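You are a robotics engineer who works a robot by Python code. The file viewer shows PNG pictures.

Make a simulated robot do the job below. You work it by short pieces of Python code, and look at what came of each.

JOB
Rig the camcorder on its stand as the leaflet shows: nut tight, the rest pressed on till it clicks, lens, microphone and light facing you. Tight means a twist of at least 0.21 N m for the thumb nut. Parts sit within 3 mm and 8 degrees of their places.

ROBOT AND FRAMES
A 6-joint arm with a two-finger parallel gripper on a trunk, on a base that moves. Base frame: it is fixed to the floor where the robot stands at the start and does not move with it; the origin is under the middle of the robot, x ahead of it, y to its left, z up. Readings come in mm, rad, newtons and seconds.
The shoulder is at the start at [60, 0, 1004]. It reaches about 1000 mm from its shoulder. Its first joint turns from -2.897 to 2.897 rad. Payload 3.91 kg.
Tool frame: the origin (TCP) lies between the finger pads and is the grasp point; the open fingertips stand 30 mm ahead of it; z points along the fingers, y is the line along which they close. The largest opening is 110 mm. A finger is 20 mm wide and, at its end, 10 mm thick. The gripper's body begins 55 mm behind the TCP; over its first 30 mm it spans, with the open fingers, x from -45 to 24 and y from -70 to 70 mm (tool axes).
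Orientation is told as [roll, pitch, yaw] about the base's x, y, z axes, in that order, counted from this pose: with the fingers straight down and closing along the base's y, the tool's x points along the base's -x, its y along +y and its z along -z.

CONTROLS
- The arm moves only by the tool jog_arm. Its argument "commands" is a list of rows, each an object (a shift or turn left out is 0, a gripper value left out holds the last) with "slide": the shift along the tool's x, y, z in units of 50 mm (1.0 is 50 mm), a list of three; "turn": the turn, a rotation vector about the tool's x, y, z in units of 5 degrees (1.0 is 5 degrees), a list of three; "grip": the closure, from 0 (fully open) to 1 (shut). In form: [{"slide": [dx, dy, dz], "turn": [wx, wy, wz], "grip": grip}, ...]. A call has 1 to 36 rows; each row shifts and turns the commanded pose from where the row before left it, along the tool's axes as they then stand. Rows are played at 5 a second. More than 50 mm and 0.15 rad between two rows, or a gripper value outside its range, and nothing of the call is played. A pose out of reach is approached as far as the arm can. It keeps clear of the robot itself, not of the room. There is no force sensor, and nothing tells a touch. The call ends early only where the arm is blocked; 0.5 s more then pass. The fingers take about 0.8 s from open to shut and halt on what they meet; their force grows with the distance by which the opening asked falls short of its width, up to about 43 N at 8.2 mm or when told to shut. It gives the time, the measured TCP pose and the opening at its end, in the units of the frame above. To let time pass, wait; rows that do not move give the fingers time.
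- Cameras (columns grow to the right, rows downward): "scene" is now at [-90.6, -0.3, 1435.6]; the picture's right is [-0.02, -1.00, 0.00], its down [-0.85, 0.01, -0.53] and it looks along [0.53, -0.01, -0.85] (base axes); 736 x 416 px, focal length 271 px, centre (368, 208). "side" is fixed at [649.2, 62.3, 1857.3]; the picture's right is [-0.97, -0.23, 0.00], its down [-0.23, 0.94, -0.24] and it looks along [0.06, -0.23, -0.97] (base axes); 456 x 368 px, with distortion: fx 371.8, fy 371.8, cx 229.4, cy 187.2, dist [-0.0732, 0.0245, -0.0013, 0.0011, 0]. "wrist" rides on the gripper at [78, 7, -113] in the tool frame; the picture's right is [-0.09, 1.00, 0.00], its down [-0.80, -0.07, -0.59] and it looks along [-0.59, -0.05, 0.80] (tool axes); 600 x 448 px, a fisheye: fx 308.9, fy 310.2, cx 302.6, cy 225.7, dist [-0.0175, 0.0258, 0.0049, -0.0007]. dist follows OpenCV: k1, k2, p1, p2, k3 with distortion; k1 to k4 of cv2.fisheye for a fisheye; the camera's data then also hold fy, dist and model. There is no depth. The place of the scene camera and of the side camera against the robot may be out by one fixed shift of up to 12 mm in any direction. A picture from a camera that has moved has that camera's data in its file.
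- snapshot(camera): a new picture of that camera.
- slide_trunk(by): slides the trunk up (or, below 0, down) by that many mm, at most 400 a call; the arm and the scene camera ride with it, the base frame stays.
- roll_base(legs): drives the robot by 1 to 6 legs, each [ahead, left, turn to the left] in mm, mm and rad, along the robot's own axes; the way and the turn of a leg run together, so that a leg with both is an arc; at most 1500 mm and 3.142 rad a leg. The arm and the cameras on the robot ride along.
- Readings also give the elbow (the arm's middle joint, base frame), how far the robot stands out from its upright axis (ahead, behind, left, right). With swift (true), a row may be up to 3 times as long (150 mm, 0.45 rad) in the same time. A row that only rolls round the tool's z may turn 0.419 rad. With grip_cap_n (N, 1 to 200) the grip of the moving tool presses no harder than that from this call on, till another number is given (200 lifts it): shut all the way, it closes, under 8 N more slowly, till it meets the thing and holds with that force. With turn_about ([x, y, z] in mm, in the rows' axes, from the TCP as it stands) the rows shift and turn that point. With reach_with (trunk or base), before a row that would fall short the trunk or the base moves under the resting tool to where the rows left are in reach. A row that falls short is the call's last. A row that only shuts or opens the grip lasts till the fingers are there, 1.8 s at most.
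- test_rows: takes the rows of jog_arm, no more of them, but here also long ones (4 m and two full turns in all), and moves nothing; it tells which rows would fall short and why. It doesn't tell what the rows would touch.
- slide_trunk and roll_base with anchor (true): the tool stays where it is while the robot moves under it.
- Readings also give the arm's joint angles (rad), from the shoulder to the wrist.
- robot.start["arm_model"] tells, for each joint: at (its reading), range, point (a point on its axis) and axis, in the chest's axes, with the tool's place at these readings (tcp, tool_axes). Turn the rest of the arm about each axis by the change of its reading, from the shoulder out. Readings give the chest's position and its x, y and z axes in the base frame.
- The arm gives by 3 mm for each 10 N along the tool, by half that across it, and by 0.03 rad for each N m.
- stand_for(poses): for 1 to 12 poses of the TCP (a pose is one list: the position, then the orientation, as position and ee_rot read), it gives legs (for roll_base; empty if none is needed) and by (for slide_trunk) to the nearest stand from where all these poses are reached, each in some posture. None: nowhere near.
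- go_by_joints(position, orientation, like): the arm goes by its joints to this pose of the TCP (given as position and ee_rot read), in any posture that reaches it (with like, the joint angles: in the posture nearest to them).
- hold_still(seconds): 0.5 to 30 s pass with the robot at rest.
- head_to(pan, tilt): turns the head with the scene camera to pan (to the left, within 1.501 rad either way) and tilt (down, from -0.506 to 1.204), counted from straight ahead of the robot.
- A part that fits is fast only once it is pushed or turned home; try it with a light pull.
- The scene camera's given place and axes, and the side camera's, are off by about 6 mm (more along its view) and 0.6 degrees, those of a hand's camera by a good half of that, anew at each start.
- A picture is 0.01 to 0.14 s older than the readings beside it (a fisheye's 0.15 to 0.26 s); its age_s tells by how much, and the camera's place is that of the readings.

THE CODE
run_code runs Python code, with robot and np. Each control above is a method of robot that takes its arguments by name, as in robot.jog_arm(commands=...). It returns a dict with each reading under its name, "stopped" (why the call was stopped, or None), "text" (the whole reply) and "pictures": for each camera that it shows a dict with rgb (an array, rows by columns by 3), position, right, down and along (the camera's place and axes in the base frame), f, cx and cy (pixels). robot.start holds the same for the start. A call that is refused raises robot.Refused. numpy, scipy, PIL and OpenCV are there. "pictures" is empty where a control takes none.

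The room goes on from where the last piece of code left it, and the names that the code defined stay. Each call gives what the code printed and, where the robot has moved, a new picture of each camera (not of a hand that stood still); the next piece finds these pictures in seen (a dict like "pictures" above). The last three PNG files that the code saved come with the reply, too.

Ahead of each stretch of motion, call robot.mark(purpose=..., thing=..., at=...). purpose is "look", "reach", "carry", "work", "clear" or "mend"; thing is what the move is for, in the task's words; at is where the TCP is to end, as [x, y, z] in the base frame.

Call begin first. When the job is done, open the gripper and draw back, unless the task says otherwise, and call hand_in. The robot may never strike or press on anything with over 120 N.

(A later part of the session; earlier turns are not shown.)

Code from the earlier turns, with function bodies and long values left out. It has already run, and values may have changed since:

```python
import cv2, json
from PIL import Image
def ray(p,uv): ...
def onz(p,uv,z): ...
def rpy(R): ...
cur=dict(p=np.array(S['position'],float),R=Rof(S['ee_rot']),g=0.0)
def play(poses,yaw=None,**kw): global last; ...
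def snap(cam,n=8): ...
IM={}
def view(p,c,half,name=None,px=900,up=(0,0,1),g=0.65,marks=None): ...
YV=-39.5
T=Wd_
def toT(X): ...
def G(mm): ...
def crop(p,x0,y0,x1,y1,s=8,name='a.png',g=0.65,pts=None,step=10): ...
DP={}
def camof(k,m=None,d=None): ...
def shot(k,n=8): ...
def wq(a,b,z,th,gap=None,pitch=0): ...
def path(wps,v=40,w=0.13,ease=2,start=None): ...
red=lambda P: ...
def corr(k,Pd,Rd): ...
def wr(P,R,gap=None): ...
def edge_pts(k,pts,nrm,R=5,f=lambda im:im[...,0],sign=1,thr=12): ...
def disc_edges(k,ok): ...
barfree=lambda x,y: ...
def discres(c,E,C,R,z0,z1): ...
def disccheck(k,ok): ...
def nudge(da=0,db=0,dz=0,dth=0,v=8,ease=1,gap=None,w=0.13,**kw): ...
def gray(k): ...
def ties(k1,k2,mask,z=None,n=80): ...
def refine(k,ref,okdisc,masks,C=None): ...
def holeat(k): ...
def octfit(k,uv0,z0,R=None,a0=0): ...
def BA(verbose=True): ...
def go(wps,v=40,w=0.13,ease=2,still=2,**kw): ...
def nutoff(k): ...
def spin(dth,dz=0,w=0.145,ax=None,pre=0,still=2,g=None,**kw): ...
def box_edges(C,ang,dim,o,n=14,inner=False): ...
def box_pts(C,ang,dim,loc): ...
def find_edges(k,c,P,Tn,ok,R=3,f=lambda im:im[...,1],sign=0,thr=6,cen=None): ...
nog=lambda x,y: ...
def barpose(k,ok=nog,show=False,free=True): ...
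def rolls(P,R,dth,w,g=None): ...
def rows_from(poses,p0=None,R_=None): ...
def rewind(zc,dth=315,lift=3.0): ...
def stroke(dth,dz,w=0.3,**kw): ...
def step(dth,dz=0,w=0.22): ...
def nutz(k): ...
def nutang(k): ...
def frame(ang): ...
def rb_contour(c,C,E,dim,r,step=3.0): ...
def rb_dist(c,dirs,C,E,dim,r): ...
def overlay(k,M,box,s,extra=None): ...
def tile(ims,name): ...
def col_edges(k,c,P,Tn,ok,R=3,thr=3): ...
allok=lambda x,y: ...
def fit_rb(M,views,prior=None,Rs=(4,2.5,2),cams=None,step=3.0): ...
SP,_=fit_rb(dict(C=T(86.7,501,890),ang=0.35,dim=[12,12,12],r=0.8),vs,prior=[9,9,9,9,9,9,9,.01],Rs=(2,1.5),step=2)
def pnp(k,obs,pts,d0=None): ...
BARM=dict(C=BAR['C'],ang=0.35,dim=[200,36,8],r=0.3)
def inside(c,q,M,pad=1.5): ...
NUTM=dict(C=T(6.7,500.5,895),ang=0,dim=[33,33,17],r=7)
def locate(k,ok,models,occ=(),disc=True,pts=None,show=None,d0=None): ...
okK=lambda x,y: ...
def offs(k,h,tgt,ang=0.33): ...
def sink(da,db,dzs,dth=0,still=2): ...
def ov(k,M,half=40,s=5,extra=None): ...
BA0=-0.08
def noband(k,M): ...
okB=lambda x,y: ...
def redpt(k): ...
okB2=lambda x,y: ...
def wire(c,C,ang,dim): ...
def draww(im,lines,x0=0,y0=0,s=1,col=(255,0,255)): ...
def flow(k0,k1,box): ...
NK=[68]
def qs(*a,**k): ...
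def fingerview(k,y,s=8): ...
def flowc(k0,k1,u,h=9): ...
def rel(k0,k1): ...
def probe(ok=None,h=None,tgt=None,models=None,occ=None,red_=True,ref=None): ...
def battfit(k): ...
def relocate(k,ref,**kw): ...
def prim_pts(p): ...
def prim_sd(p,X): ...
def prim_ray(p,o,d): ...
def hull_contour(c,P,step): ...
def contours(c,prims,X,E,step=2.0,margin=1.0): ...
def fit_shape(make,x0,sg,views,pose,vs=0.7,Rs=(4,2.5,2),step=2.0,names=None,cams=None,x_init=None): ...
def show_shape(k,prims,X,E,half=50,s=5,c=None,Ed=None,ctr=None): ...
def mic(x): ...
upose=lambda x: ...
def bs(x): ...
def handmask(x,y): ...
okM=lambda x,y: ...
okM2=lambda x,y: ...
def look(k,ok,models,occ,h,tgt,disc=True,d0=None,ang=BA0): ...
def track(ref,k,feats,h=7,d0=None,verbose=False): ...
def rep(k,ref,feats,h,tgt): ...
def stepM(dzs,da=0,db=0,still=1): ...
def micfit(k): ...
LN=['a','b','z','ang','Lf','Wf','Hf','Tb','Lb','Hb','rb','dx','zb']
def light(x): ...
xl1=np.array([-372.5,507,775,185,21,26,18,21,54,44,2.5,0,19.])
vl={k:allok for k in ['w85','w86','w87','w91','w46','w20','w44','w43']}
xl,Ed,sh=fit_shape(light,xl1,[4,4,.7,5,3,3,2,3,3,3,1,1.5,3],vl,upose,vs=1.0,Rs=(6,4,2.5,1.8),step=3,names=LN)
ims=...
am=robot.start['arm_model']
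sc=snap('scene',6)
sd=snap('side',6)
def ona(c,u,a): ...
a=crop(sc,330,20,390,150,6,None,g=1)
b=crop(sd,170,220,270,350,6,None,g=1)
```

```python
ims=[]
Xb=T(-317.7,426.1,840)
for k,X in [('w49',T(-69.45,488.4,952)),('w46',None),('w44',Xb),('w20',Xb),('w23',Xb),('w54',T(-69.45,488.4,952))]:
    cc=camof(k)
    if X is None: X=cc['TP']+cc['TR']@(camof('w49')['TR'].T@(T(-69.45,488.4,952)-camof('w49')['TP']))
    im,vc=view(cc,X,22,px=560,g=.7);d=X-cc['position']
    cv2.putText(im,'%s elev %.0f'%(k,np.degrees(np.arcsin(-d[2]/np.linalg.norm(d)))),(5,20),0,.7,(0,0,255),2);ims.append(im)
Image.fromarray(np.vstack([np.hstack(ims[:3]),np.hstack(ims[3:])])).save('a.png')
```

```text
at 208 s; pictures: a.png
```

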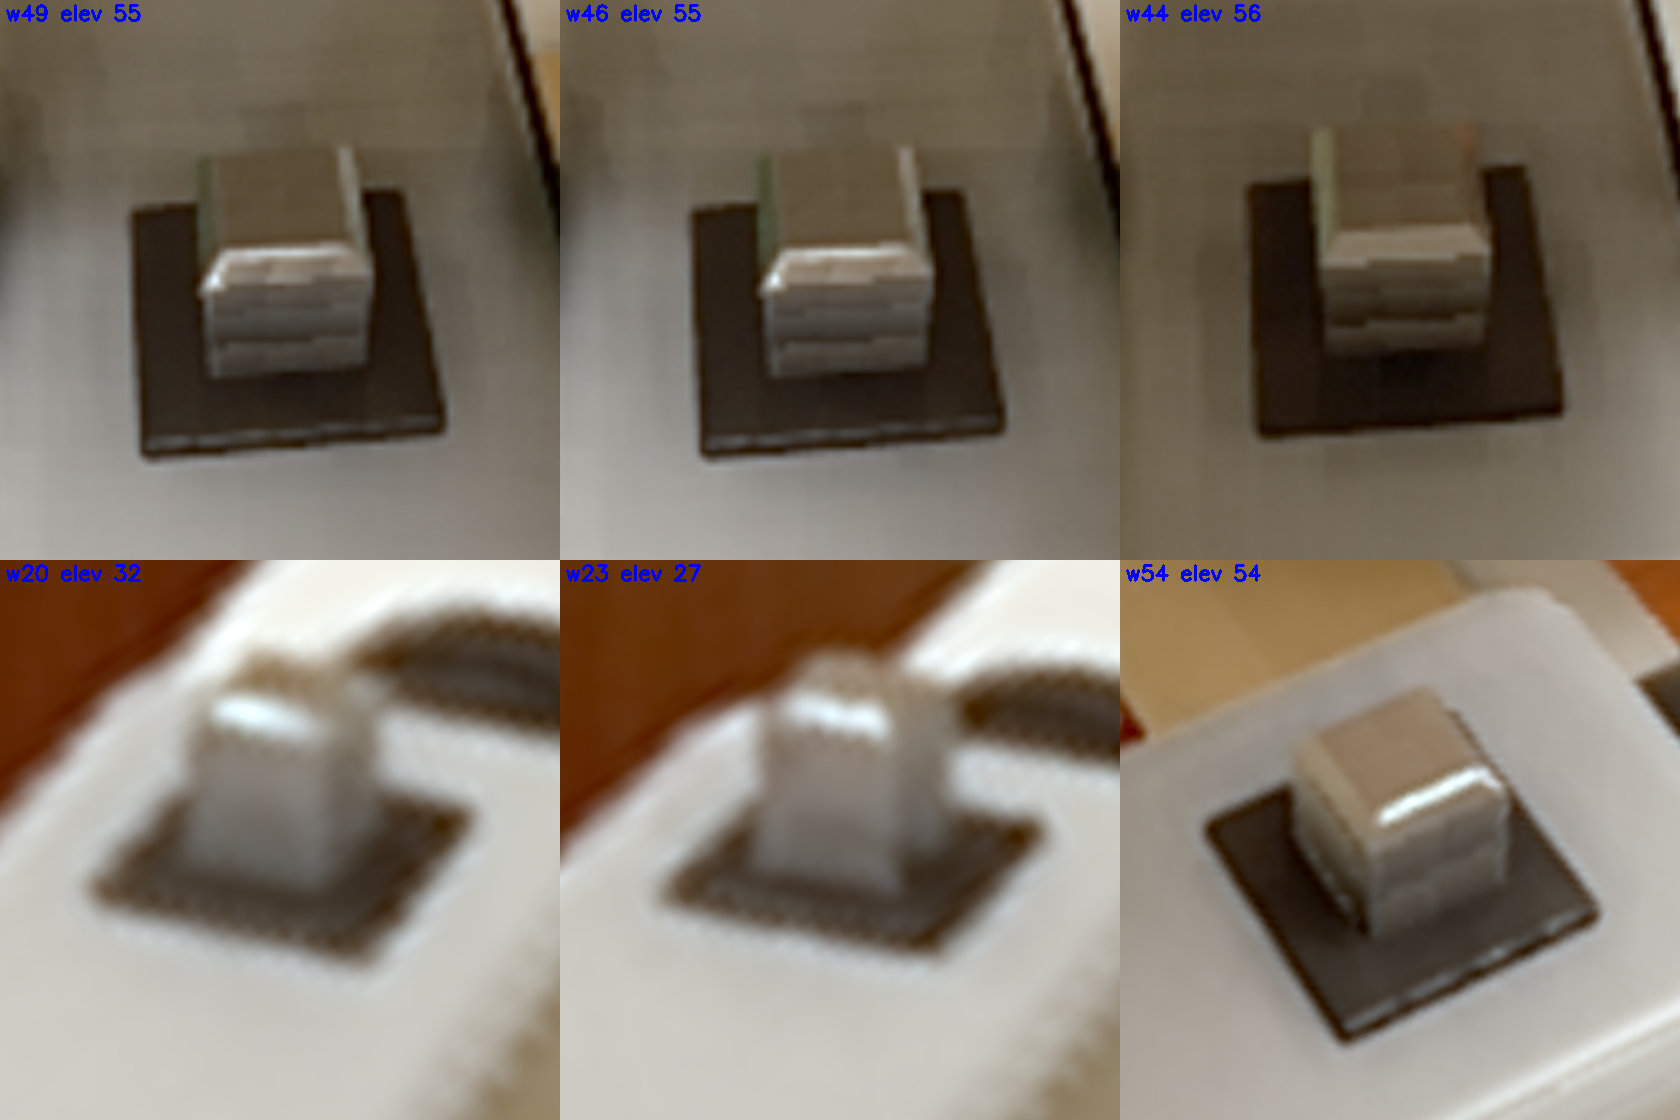

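```python
robot.mark(purpose='clear',thing='microphone',at=list(map(float,T(-69.8,493,1025))))
p0=cur['p'].copy();R=cur['R']
play([(p0+T(0,0,dz),R,g) for dz,g in [(4,None),(8,None),(10.3,None),(10.7,G(46)),(11.2,G(46)),(11.8,G(46)),(13,G(46))]],cur['yaw'])
LC=np.array([-373.1,507.3]);LA=172.68-180
robot.mark(purpose='reach',thing='light',at=list(map(float,T(*LC,828))))
wps=[wq(-69.8,493,1026,0,46),wq(-160,496,1024,-2,46),wq(-330,505,935,-6.5,46),wq(LC[0]+1,LC[1]-1,872,LA,46)]
ps,y=path(wps,v=38)
print([toT(q).round(0).tolist() for q,_,_ in ps])
go(wps,v=38)
shot('w103');NK[0]=104
x103,Ed,sh=fit_shape(light,xl,np.r_[3,3,1.0,2,np.full(9,1e-3)],{'w103':lambda x,y:y<260},upose,vs=1e-3,Rs=(4,2,1.5),names=LN[:4])
Image.fromarray(show_shape('w103',light(x103),*upose(x103),half=90,s=5,Ed=Ed['w103'],ctr=np.array([0,0,45.]))).save('a.png')
```

```text
t 210.0 pos [424.8, -259.1, 983.4] err [ 1.2  2.  -0.9] rot err [ 0.001  0.002 -0.001] gap 45.9 q [0.471, 0.476, 0.0, 1.606, 0.0, 1.061, 0.22] stopped None
[[-68.0, 493.0, 997.0], [-68.0, 493.0, 1021.0], [-99.0, 493.0, 1028.0], [-136.0, 495.0, 1027.0], [-173.0, 496.0, 1025.0], [-208.0, 498.0, 1016.0], [-242.0, 500.0, 1001.0], [-273.0, 502.0, 982.0], [-303.0, 503.0, 960.0], [-331.0, 505.0, 935.0], [-353.0, 505.0, 906.0], [-366.0, 506.0, 885.0], [-371.0, 506.0, 874.0]]
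t 213.2 pos [629.0, -35.8, 870.4] err [ 2.7 -0.4 -3.6] rot err [-0.003  0.009 -0.003] gap 45.9 q [-0.052, 0.867, 0.0, 1.297, -0.002, 0.984, 0.873] stopped None
w103 TCP(table) [-372.18  507.47  870.55] roll,pitch [-0.39  0.25] theta -7.47 | minus cmd [-1.08  1.67 -3.45]
a -371.96±0.03, b 506.82±0.09, z 774.70±0.17, ang 172.90±0.09 | mad px 0.34
{'w103': ([0.0, 0.0, 0.0], [0, 146])}
at 213 s; pictures: scene, wrist, side, a.png
```

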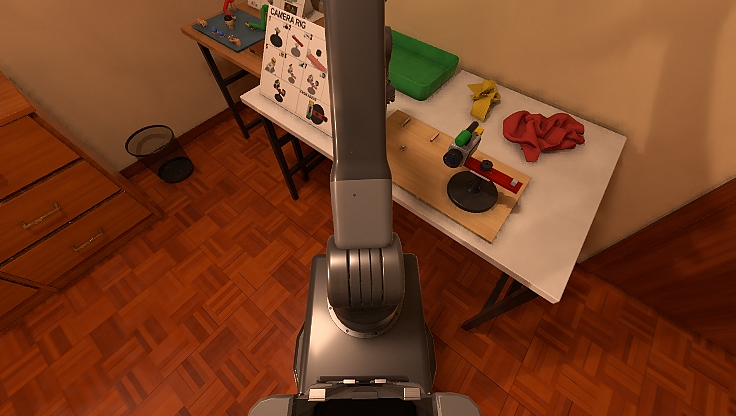

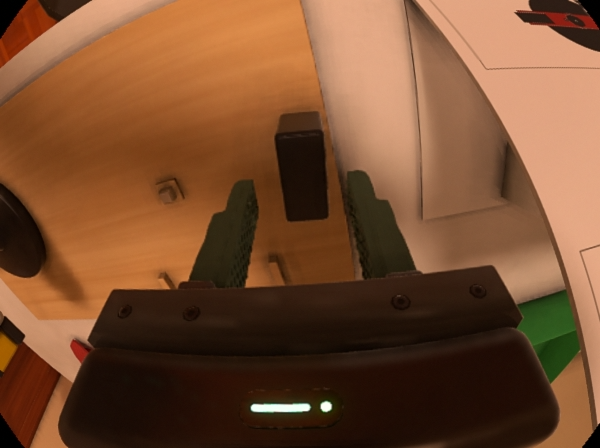

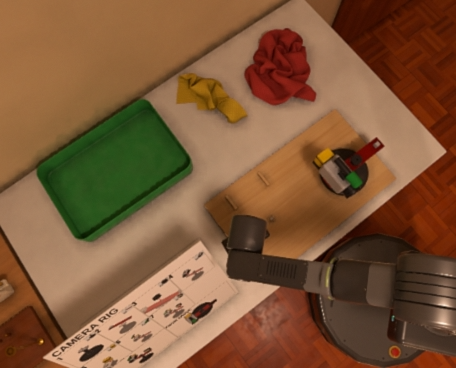

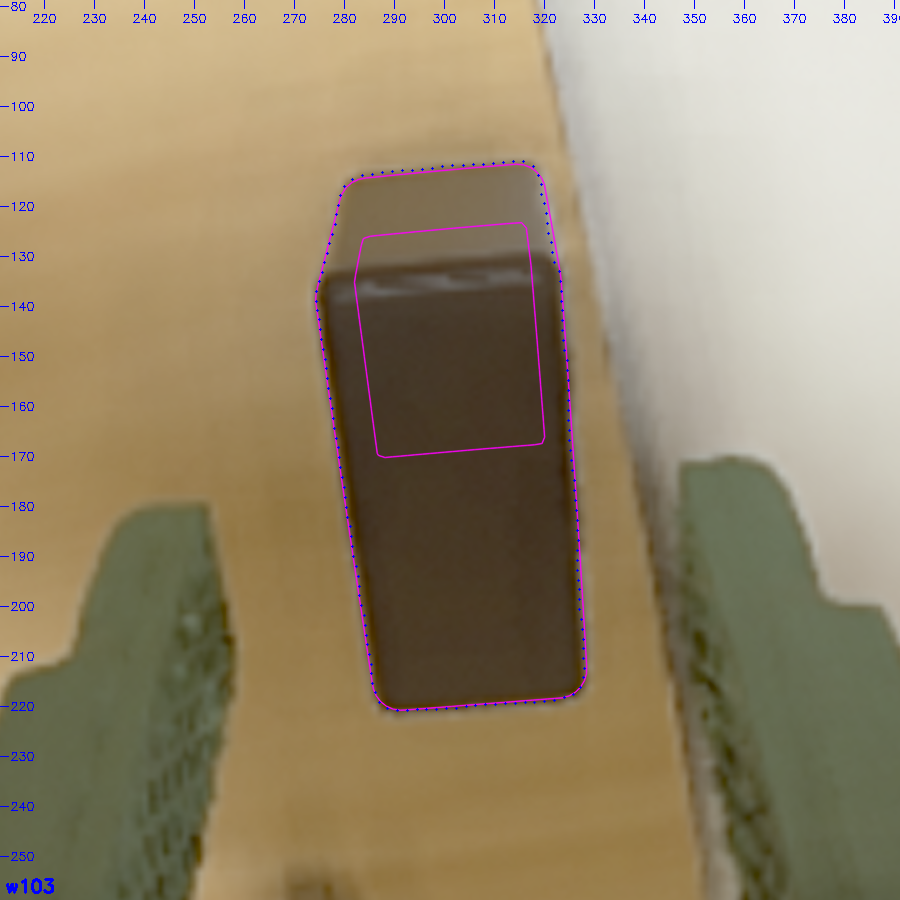

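```python
def light2(x):
    Lf,Wf,Hf,Tb,Lb,Hb,rb,tp,zb=x[4:13]
    return [dict(k='box',C=np.array([0,0,Hf/2]),dim=[Lf,Wf,Hf],r=.8),dict(k='box',C=np.array([0,0,zb+Hb/2]),dim=[Tb,Lb,Hb],r=rb)]
xl2=np.array([-372.7,507.2,775.7,172.8,25.5,26.4,18.5,24.4,55.2,41.2,3,0,18.8])
vl2={'w103':lambda x,y:y<260,'w85':lambda x,y:not(x>515 and y>112 and y<198),'w86':lambda x,y:not(x>550 and y>145 and y<240),'w44':lambda x,y:y>55,'w43':lambda x,y:y>40,'w20':allok,'w91':lambda x,y:x<566}
xl2,Ed,sh=fit_shape(light2,xl2,[2,2,.7,2,2,2,2,2,2,2,1,1e-3,2],vl2,upose,vs=.8,Rs=(2.5,1.8),step=3,names=LN)
X,E=upose(xl2);X=X+sh['w103'];c=camof('w103');print('foot bottom, table offset',toT(X-c['TP']).round(2),'tool',(c['TR'].T@(X-c['TP'])).round(2))
ims=[show_shape(k,light2(xl2),upose(xl2)[0]+sh[k],upose(xl2)[1],half=h,s=280/h,ctr=np.array([0,0,35.]),Ed=Ed[k]) for k,h in [('w103',70),('w86',80),('w44',85)]]
Image.fromarray(np.hstack([i[:558,:558] for i in ims])).save('a.png')
```

```text
a -372.98±0.36, b 506.96±0.32, z 776.33±0.46, ang 172.75±0.06, Lf 25.23±0.31, Wf 26.48±0.14, Hf 18.50±2.00, Tb 24.82±0.10, Lb 54.99±0.15, Hb 41.39±0.19, rb 3.12±0.15, dx 0.00±0.00, zb 18.48±0.22 | mad px 0.1
{'w103': ([-0.2, -0.4, -0.7], [0, 83]), 'w85': ([-0.3, -0.3, 1.1], [22, 60]), 'w86': ([0.5, -0.2, 0.1], [28, 71]), 'w44': ([0.2, -0.3, 0.1], [0, 68]), 'w43': ([-0.2, -0.4, 1.1], [0, 47]), 'w20': ([-0.3, 0.5, -0.4], [11, 35]), 'w91': ([-0.2, 0.9, -0.6], [12, 22])}
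foot bottom, table offset [ -1.01  -0.95 -94.9 ] tool [ 0.67  1.52 94.9 ]
at 213 s; pictures: a.png
```

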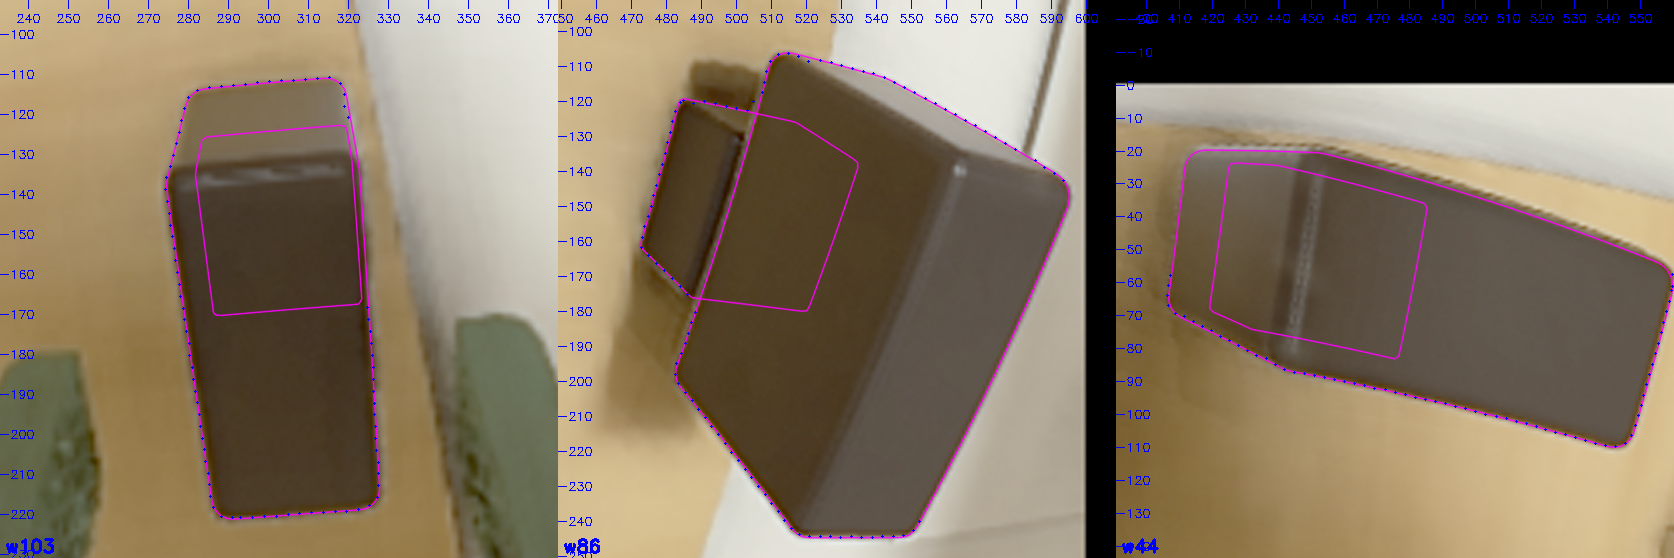

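```python
p0=cur['p'].copy();R=cur['R']
ps=[(p0+T(-1.3*min(1,1.6*f),-0.8*min(1,1.6*f),-43*f),R,None) for f in (0.15,0.45,0.75,0.93,1,1)]
play(ps+[(ps[-1][0],R,1.0)]*4,cur['yaw'])
shot('w104');NK[0]=105
okL=lambda x,y:y<172 or (y>250 and y<278 and 280<x<335)
x104,Ed,sh=fit_shape(light2,xl2,np.r_[3,3,.7,2,np.full(9,1e-3)],{'w104':okL},upose,vs=1e-3,Rs=(4,2,1.5),names=LN[:4])
c=camof('w104');X,E=upose(x104);print('foot bottom in tool',(c['TR'].T@(X-c['TP'])).round(2),'table offset',toT(X-c['TP']).round(2))
Image.fromarray(show_shape('w104',light2(x104),X,E,half=95,s=5,Ed=Ed['w104'],ctr=np.array([0,0,50.]))).save('a.png')
```

```text
t 215.7 pos [629.8, -33.6, 828.9] err [ 3.3  0.3 -2.1] rot err [-0.003  0.004 -0.004] gap 25.0 q [-0.058, 0.935, 0.0, 1.311, -0.002, 0.899, 0.88] stopped None
w104 TCP(table) [-374.56  506.43  829.  ] roll,pitch [-0.26  0.1 ] theta -7.52 | minus cmd [-2.16  1.43 -2.  ]
a -374.17±0.04, b 508.19±0.07, z 776.39±0.10, ang 172.54±0.09 | mad px 0.14
{'w104': ([0.0, 0.0, 0.0], [0, 85])}
foot bottom in tool [-1.89  0.08 52.61] table offset [  0.39   1.76 -52.61]
at 216 s; pictures: scene, wrist, side, a.png
```

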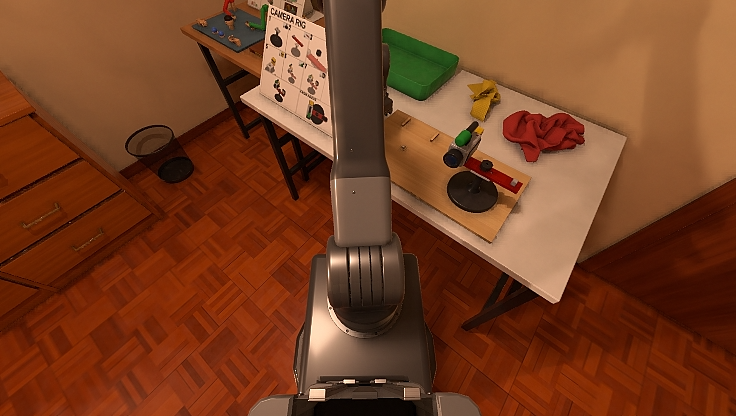

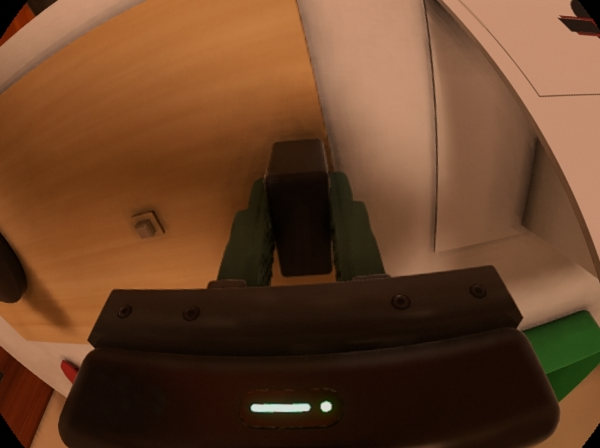

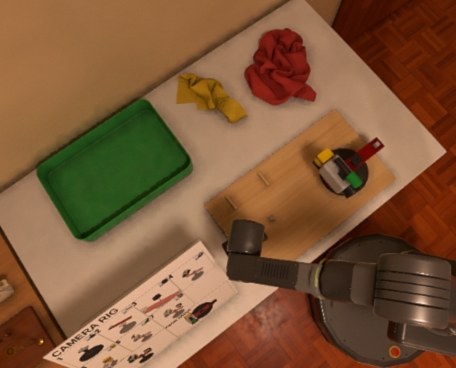

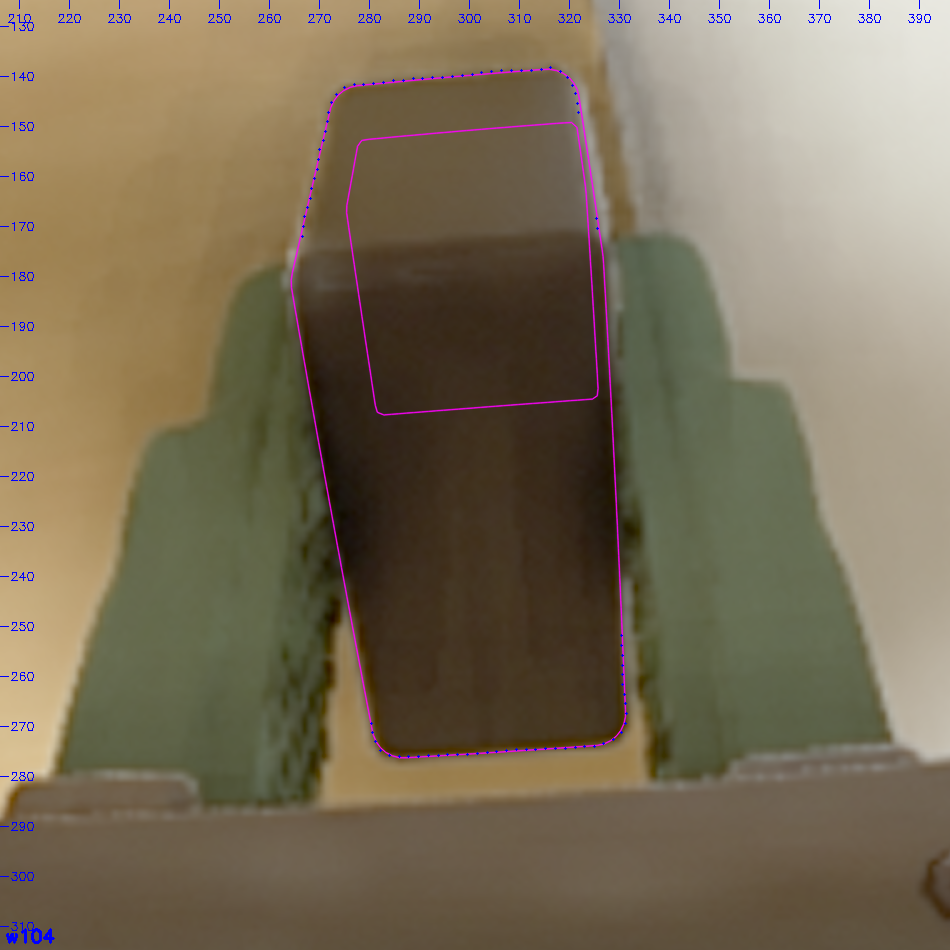

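```python
hL=np.array([-1.95,0.08,52.8]);LPEG=T(86.7,500.4,897.7)
robot.mark(purpose='carry',thing='light onto the bar',at=list(map(float,T(88.6,500.4,953))))
p0=cur['p'].copy();R=cur['R'];e0=np.degrees(rpy(R))[::-1]
up=[(p0+T(0,0,dz),R,None) for dz in (5,14)]
wps=[wr(p0+T(2,0,45),R),wq(-320,506,950,5),wq(-200,504,1045,35),wq(-70,502,1066,63),wq(25,500.6,1040,84),wq(62,500.4,975,90)]
ps,y=path(wps,v=40,start=np.r_[p0+T(0,0,14),cur['yaw'],e0[1:],cur['g']])
print([toT(q).round(0).tolist()+[round(np.degrees(rpy(Q))[2]-YV)] for q,Q,_ in ps])
rows=up+ps+[ps[-1]]*2
print(len(rows),robot.test_rows(commands=rows_from(rows))['text'])
```

```text
[[-372.0, 505.0, 858.0, -7], [-369.0, 505.0, 884.0, -7], [-350.0, 505.0, 918.0, -3], [-323.0, 505.0, 947.0, 4], [-297.0, 505.0, 976.0, 11], [-269.0, 505.0, 1004.0, 18], [-240.0, 504.0, 1027.0, 25], [-210.0, 504.0, 1043.0, 32], [-178.0, 503.0, 1053.0, 40], [-144.0, 503.0, 1060.0, 47], [-109.0, 502.0, 1065.0, 54], [-75.0, 502.0, 1068.0, 62], [-42.0, 501.0, 1066.0, 69], [-10.0, 501.0, 1058.0, 76], [24.0, 500.0, 1043.0, 84], [48.0, 500.0, 1014.0, 88], [59.0, 500.0, 989.0, 89], [63.0, 500.0, 977.0, 90]]
22 every row is in reach
at 216 s; pictures: scene, wrist, side
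```

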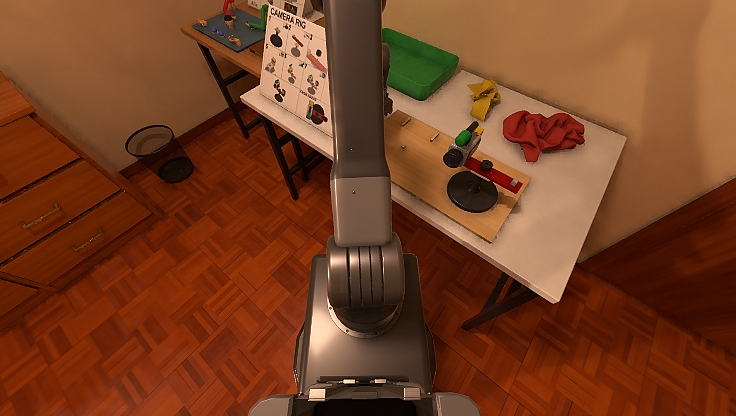

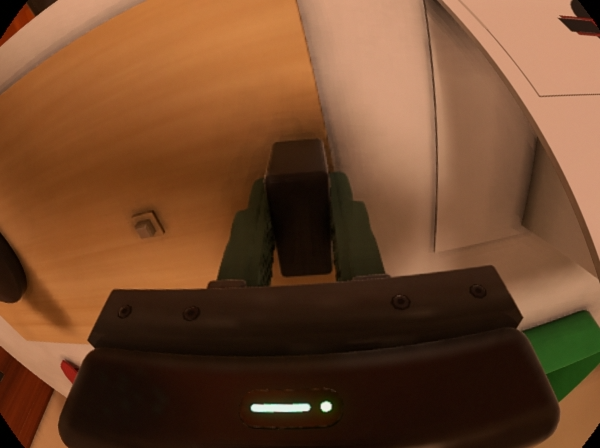

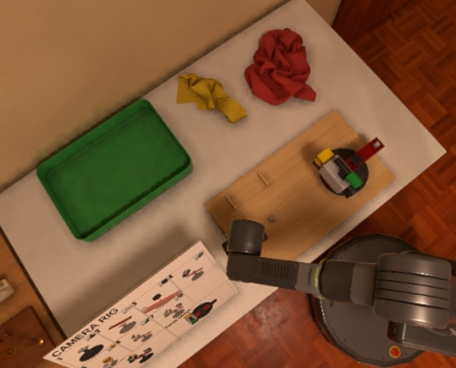

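```python
play(rows,y)
shot('w105');NK[0]=106
print(flow('w104','w105',(285,262,325,282)),flow('w104','w105',(280,165,320,195)))
okP=lambda x,y:y<262 and not(258<x<336 and y>132) and not(y>168 and 243<x<358) and not(y>198 and 228-(y-205)*.25<x<370+(y-205)*.25)
c=locate('w105',okP,[BARM,SP],[NUTM],disc=True)
c=locate('w105',okP,[BARM,SP],[NUTM],disc=True,d0=DP['w105'],show=(190,60,410,270))
offs('w105',hL,LPEG,BA0)
```

```text
t 220.2 pos [343.8, -365.1, 973.9] err [-1.9  1.5 -3.1] rot err [-0.001  0.001 -0.003] gap 25.0 q [0.766, 0.517, 0.0, 1.573, -0.003, 1.051, -1.644] stopped None
w105 TCP(table) [ 63.48 497.95 974.33] roll,pitch [0.  0.1] theta 89.87 | minus cmd [ 0.48 -1.95 -2.67]
None [-0.81  0.36]
w105 n [39, 34] 28 mad 0.13 d [0.17 0.66 0.19] [0.   0.02 0.09] TCP [ 63.65 498.61 974.52] rp [0.02 0.11] theta 89.96
w105 n [39, 34] 28 mad 0.15 d [0.17 0.66 0.22] [-0.    0.02  0.11] TCP [ 63.65 498.61 974.55] rp [0.01 0.11] theta 89.98
socket minus peg top [-24.9   -1.88  24.05] turn 0.06
at 220 s; pictures: scene, wrist, side, a.png
```

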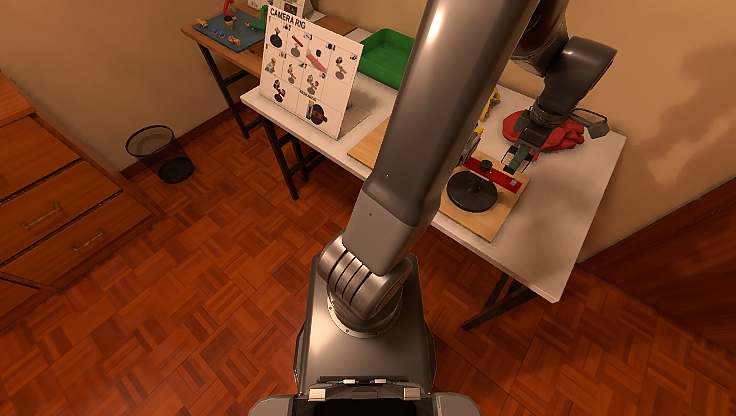

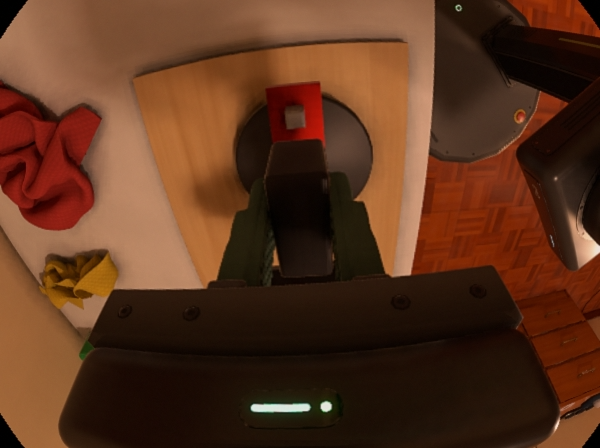

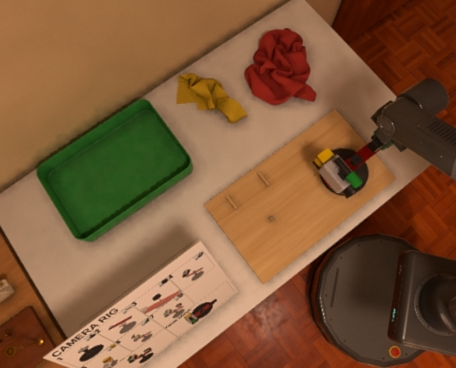

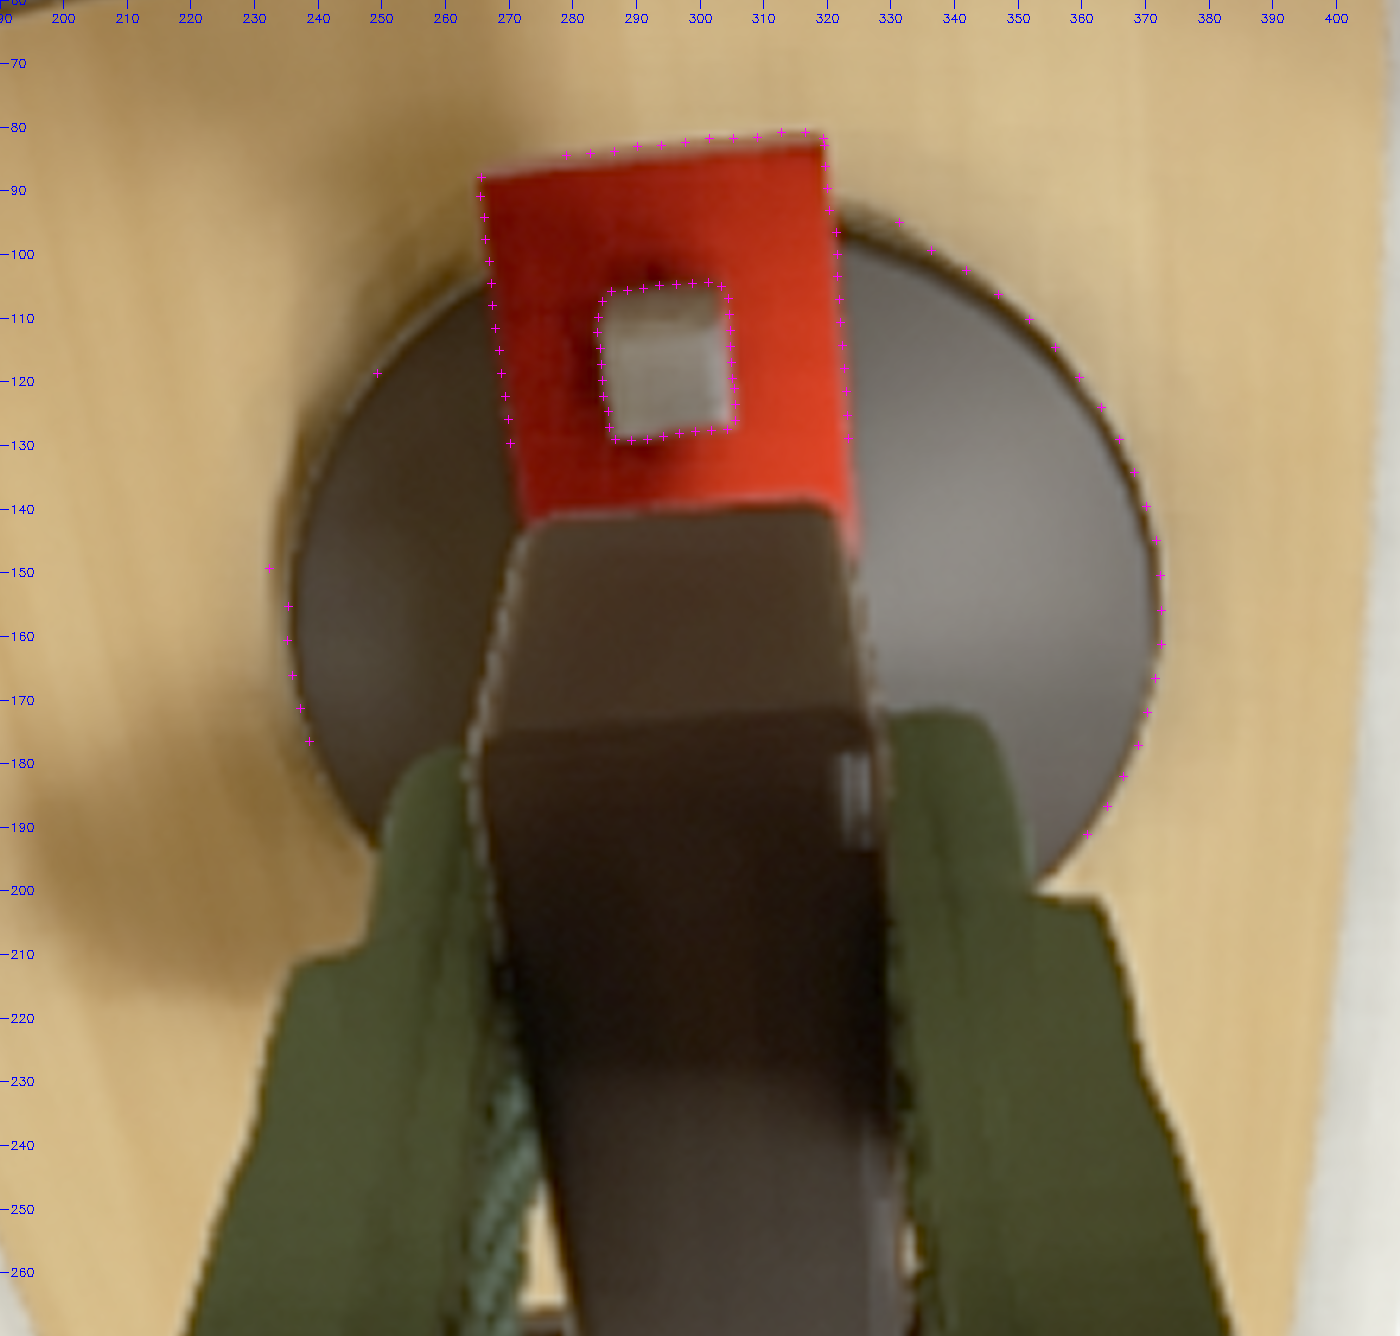

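```python
p0=cur['p'].copy();R=cur['R']
play([(p0+T(*d),R,None) for d in [(6,0.5,-3),(15,1.2,-8),(22,1.7,-13),(25,1.8,-18),(25.2,1.8,-20.5),(25.2,1.8,-20.5),(25.2,1.8,-20.5)]],cur['yaw'])
shot('w106');NK[0]=107
c=locate('w106',okP,[BARM],[NUTM],disc=True)
c=locate('w106',okP,[BARM],[NUTM],disc=True,d0=DP['w106'],show=(190,60,410,270))
offs('w106',hL,LPEG,BA0)
```

```text
t 221.7 pos [331.1, -385.2, 955.0] err [ 0.1  2.  -1.5] rot err [-0.001 -0.    -0.004] gap 25.0 q [0.819, 0.564, 0.0, 1.569, -0.003, 1.007, -1.695] stopped None
w106 TCP(table) [ 87.53 500.54 954.19] roll,pitch [-0.02  0.08] theta 89.79 | minus cmd [-0.67 -1.16 -2.31]
w106 n [19] 21 mad 0.14 d [ 0.7   0.92 -0.32] [-0.05  0.06  0.16] TCP [ 88.24 501.46 953.87] rp [0.   0.15] theta 89.95
w106 n [19] 21 mad 0.15 d [ 0.72  0.91 -0.31] [-0.05  0.06  0.16] TCP [ 88.25 501.45 953.88] rp [-0.    0.16] theta 89.94
socket minus peg top [-0.26  0.97  3.38] turn 0.02
at 222 s; pictures: scene, wrist, side, a.png
```

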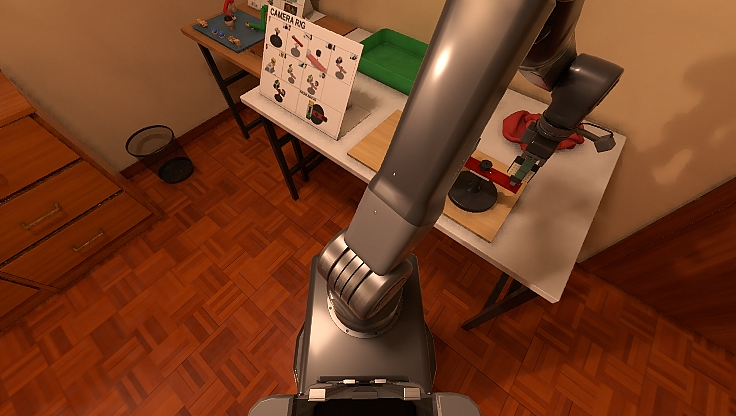

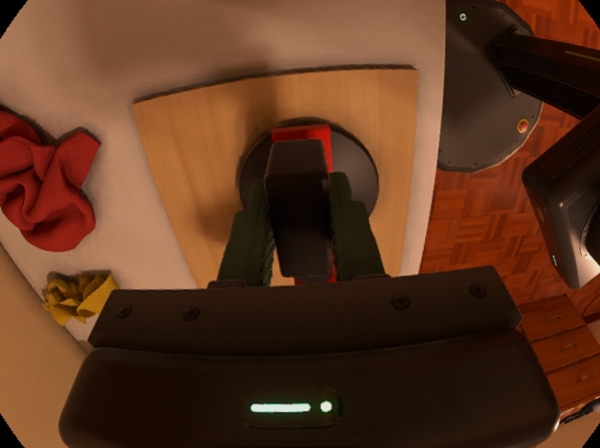

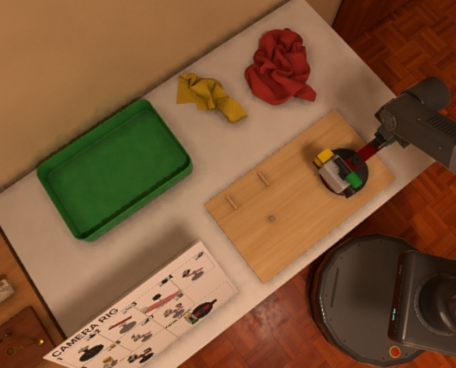

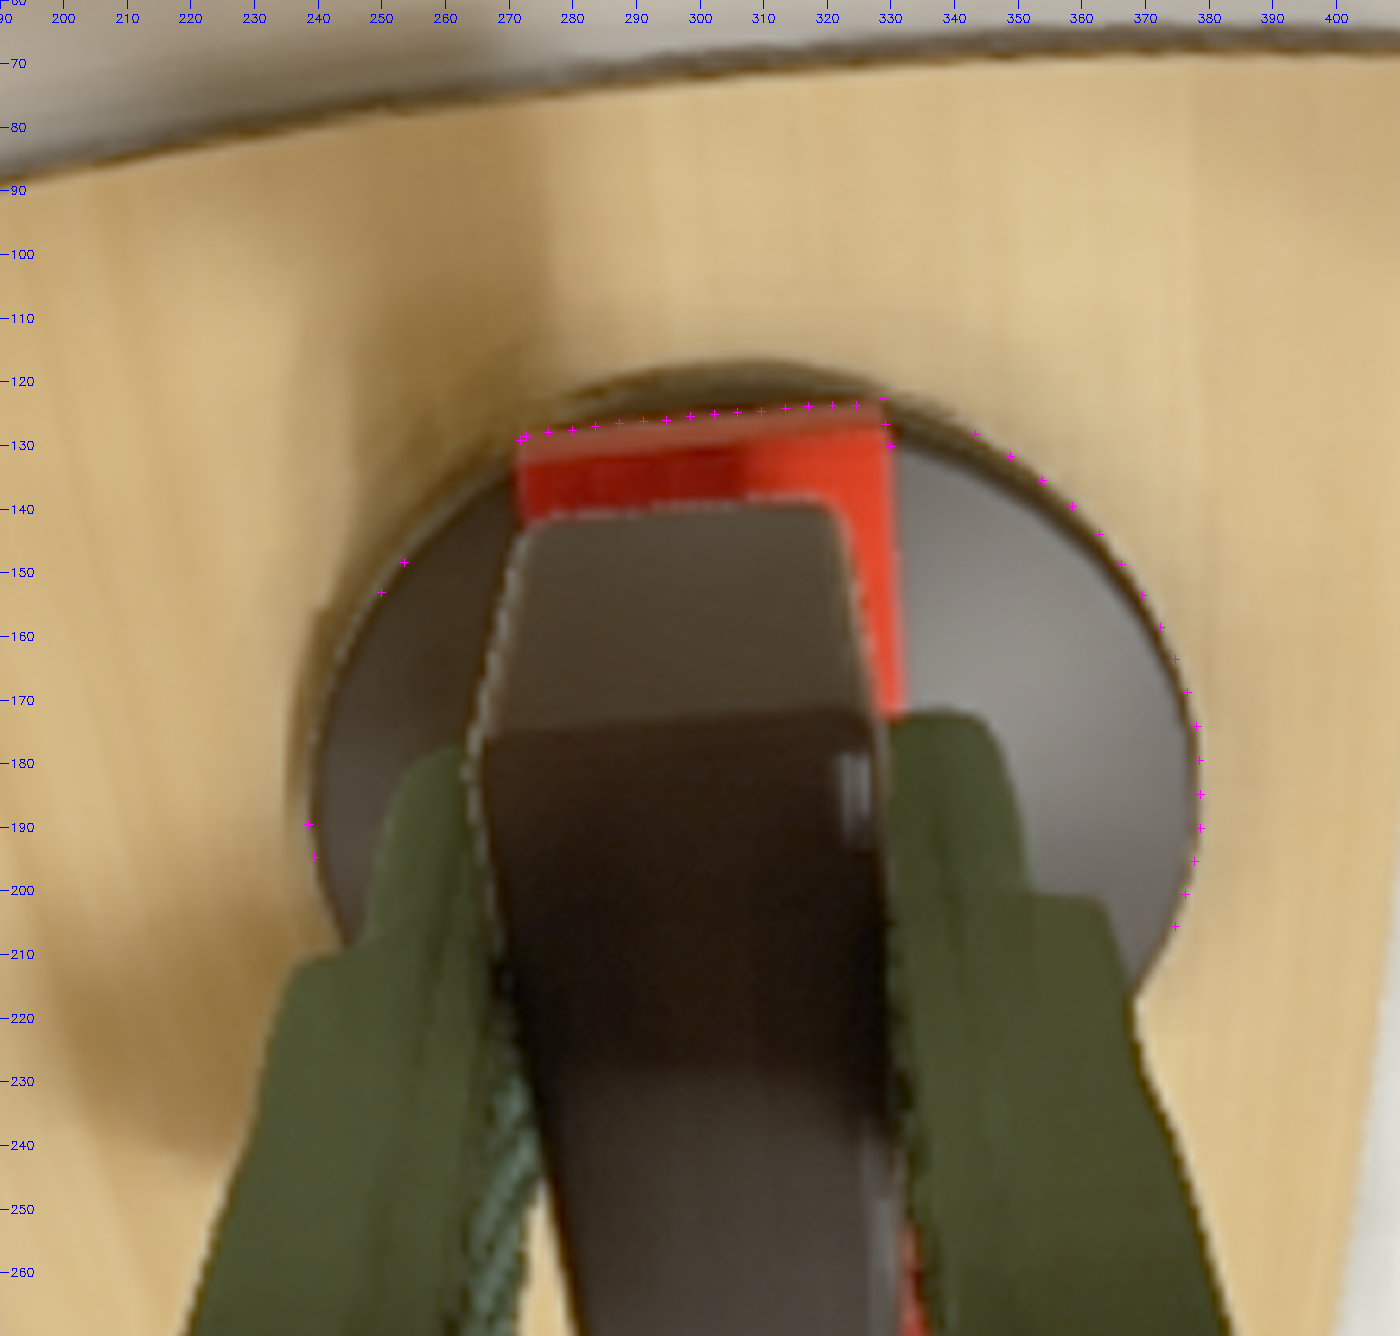

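```python
p0=cur['p'].copy();R=cur['R']
play([(p0+T(*d),R,None) for d in [(0.25,-0.95,-1),(0.25,-0.95,-3.5),(0.25,-0.95,-6),(0.25,-0.95,-8.5),(0.25,-0.95,-8.5),(0.25,-0.95,-8.5)]],cur['yaw'])
e=look('w107',okP,[BARM],[NUTM],hL,LPEG);NK[0]=108
```

```text
t 223.0 pos [330.3, -385.6, 948.5] err [0.2 1.2 0.5] rot err [-0.002  0.007 -0.001] gap 25.0 q [0.817, 0.574, 0.0, 1.574, -0.007, 0.995, -1.691] stopped None
w107 n [18] 20 mad 0.13 d [ 0.26  0.4  -0.33] [-0.05  0.05  0.16] TCP [ 88.3  500.63 947.96] rp [0.22 0.36] theta 90.03
w107 cmd [ 88.5 500.8 948. ] read-cmd [-0.4 -0.5  0.3] vis-cmd [-0.1 -0.1 -0. ] offs [-0.01 -0.05 -2.55] turn 0.11
at 223 s; pictures: scene, wrist, side
```

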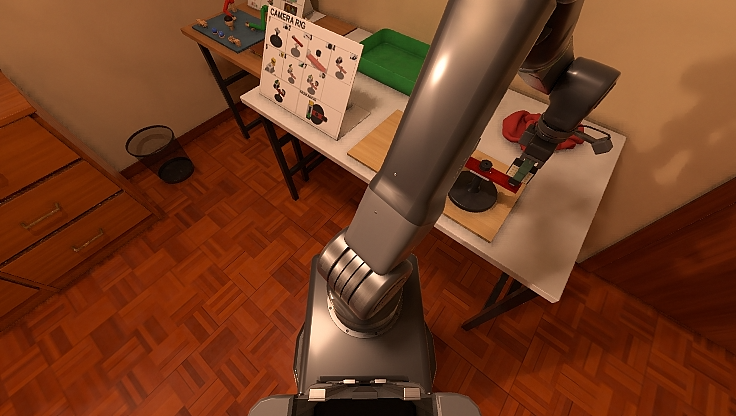

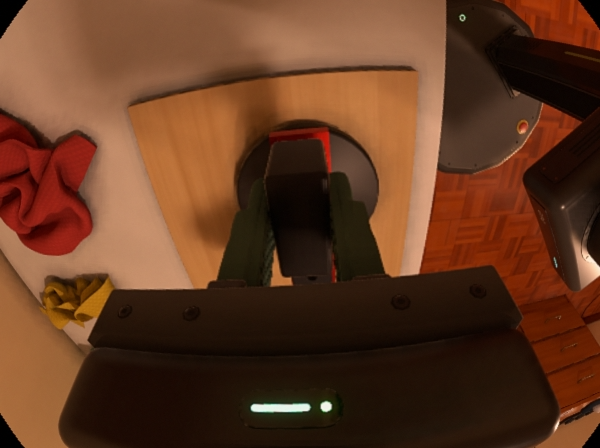

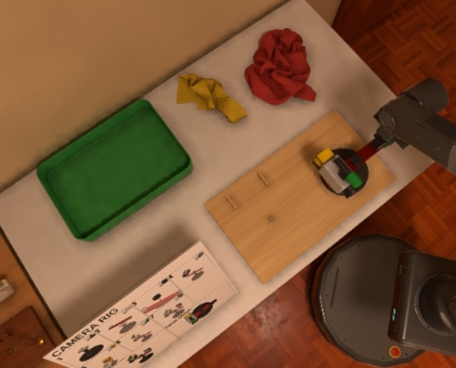

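```python
robot.mark(purpose='work',thing='light: press on till it clicks',at=list(map(float,T(88.3,500.6,937))))
qs(0,0,[-2,-4.5],still=2)
e=look('w108',okP,[BARM],[NUTM],hL,LPEG);NK[0]=109
if e[2]<-4.5:
    qs(0,0,[-3,-6,-9,-12,-14.5,-16],still=3)
    e=look('w109',okP,[BARM],[NUTM],hL,LPEG);NK[0]=110
```

```text
w108 n [12] 22 mad 0.13 d [-0.36 -0.1  -0.2 ] [-0.03  0.02 -0.24] TCP [ 87.94 499.4  943.3 ] rp [-0.06  0.42] theta 89.52
w108 cmd [ 88.5 500.8 943.5] read-cmd [-0.1 -1.3 -0. ] vis-cmd [-0.5 -1.3 -0.2] offs [-0.32 -1.01 -7.21] turn -0.4
w109 n [0] 22 mad 0.15 d [ 0.48  0.7  -0.19] [-0.03 -0.   -0.33] TCP [ 89.04 499.81 937.17] rp [-0.05  0.14] theta 89.53
w109 cmd [ 88.5 500.8 927.5] read-cmd [ 0.1 -1.6  9.9] vis-cmd [ 0.6 -0.9  9.7] offs [  0.52  -0.61 -13.33] turn -0.39
at 226 s; pictures: scene, wrist, side
```

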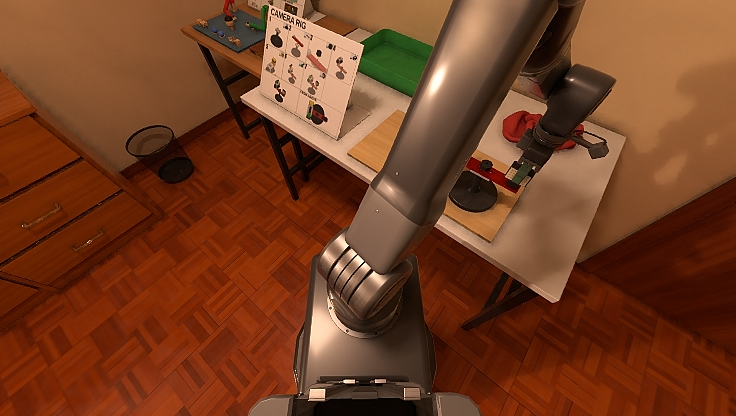

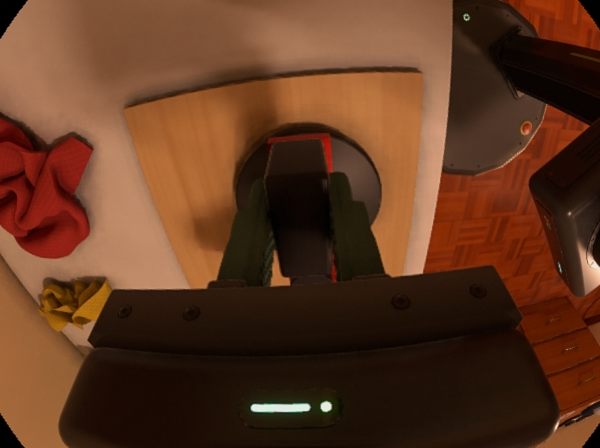

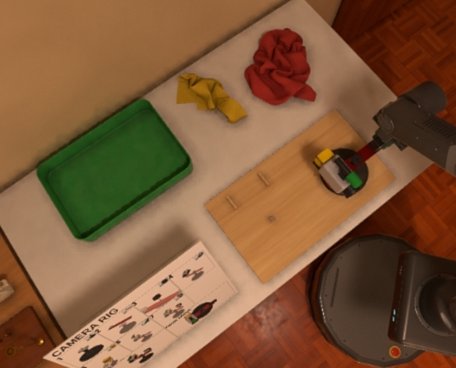

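```python
robot.mark(purpose='work',thing='light: light pull to check',at=list(map(float,T(88.3,500.2,940))))
qs(0,0,[4,7.5,9.5],still=1)
p0=cur['p'].copy();R=cur['R']
r=play([(p0,R,None)]*3,cur['yaw'],grip_cap_n=1)
shot('w110');NK[0]=111
if r['finger_gap']>25.6:
    play([(p0+T(0,0,dz),R,None) for dz in (2,4,5.5,7,7,7)],cur['yaw'])
    shot('w111');NK[0]=112
    bL={'lightfront':(280,134,318,146),'lightmid':(280,165,318,185),'barend':(275,126,328,137),'corner':(410,60,432,82),'corner2':(118,96,140,118),'disc':(365,165,390,205)}
    print({n:flow('w110','w111',b) for n,b in bL.items()})
    Image.fromarray(np.hstack([crop(IM[k],250,115,350,290,5,None,g=.55) for k in ['w109','w110','w111']])).save('a.png')
```

```text
t 227.8 pos [329.2, -386.0, 937.4] err [-0.9  0.8  0.4] rot err [-0.002  0.001 -0.003] gap 26.2 q [0.82, 0.59, 0.0, 1.587, -0.002, 0.965, -1.698] stopped None
w110 TCP(table) [ 88.41 499.79 937.58] roll,pitch [0.05 0.06] theta 89.84 | minus cmd [-0.04 -0.96  0.58]
t 229.1 pos [329.9, -385.0, 941.7] err [-0.2  1.8 -2.3] rot err [-0.003  0.005 -0.004] gap 26.2 q [0.817, 0.583, 0.0, 1.585, -0.009, 0.976, -1.689] stopped None
w111 TCP(table) [ 87.54 499.98 941.64] roll,pitch [0.18 0.35] theta 89.78 | minus cmd [-0.91 -0.77 -2.36]
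{'lightfront': array([29.86, 32.55]), 'lightmid': array([-3.93, -3.55]), 'barend': array([-0.61, -1.56]), 'corner': array([-2.17, -0.38]), 'corner2': array([ 1.23, -0.39]), 'disc': array([-0.95, -1.28])}
at 229 s; pictures: scene, wrist, side, a.png
```

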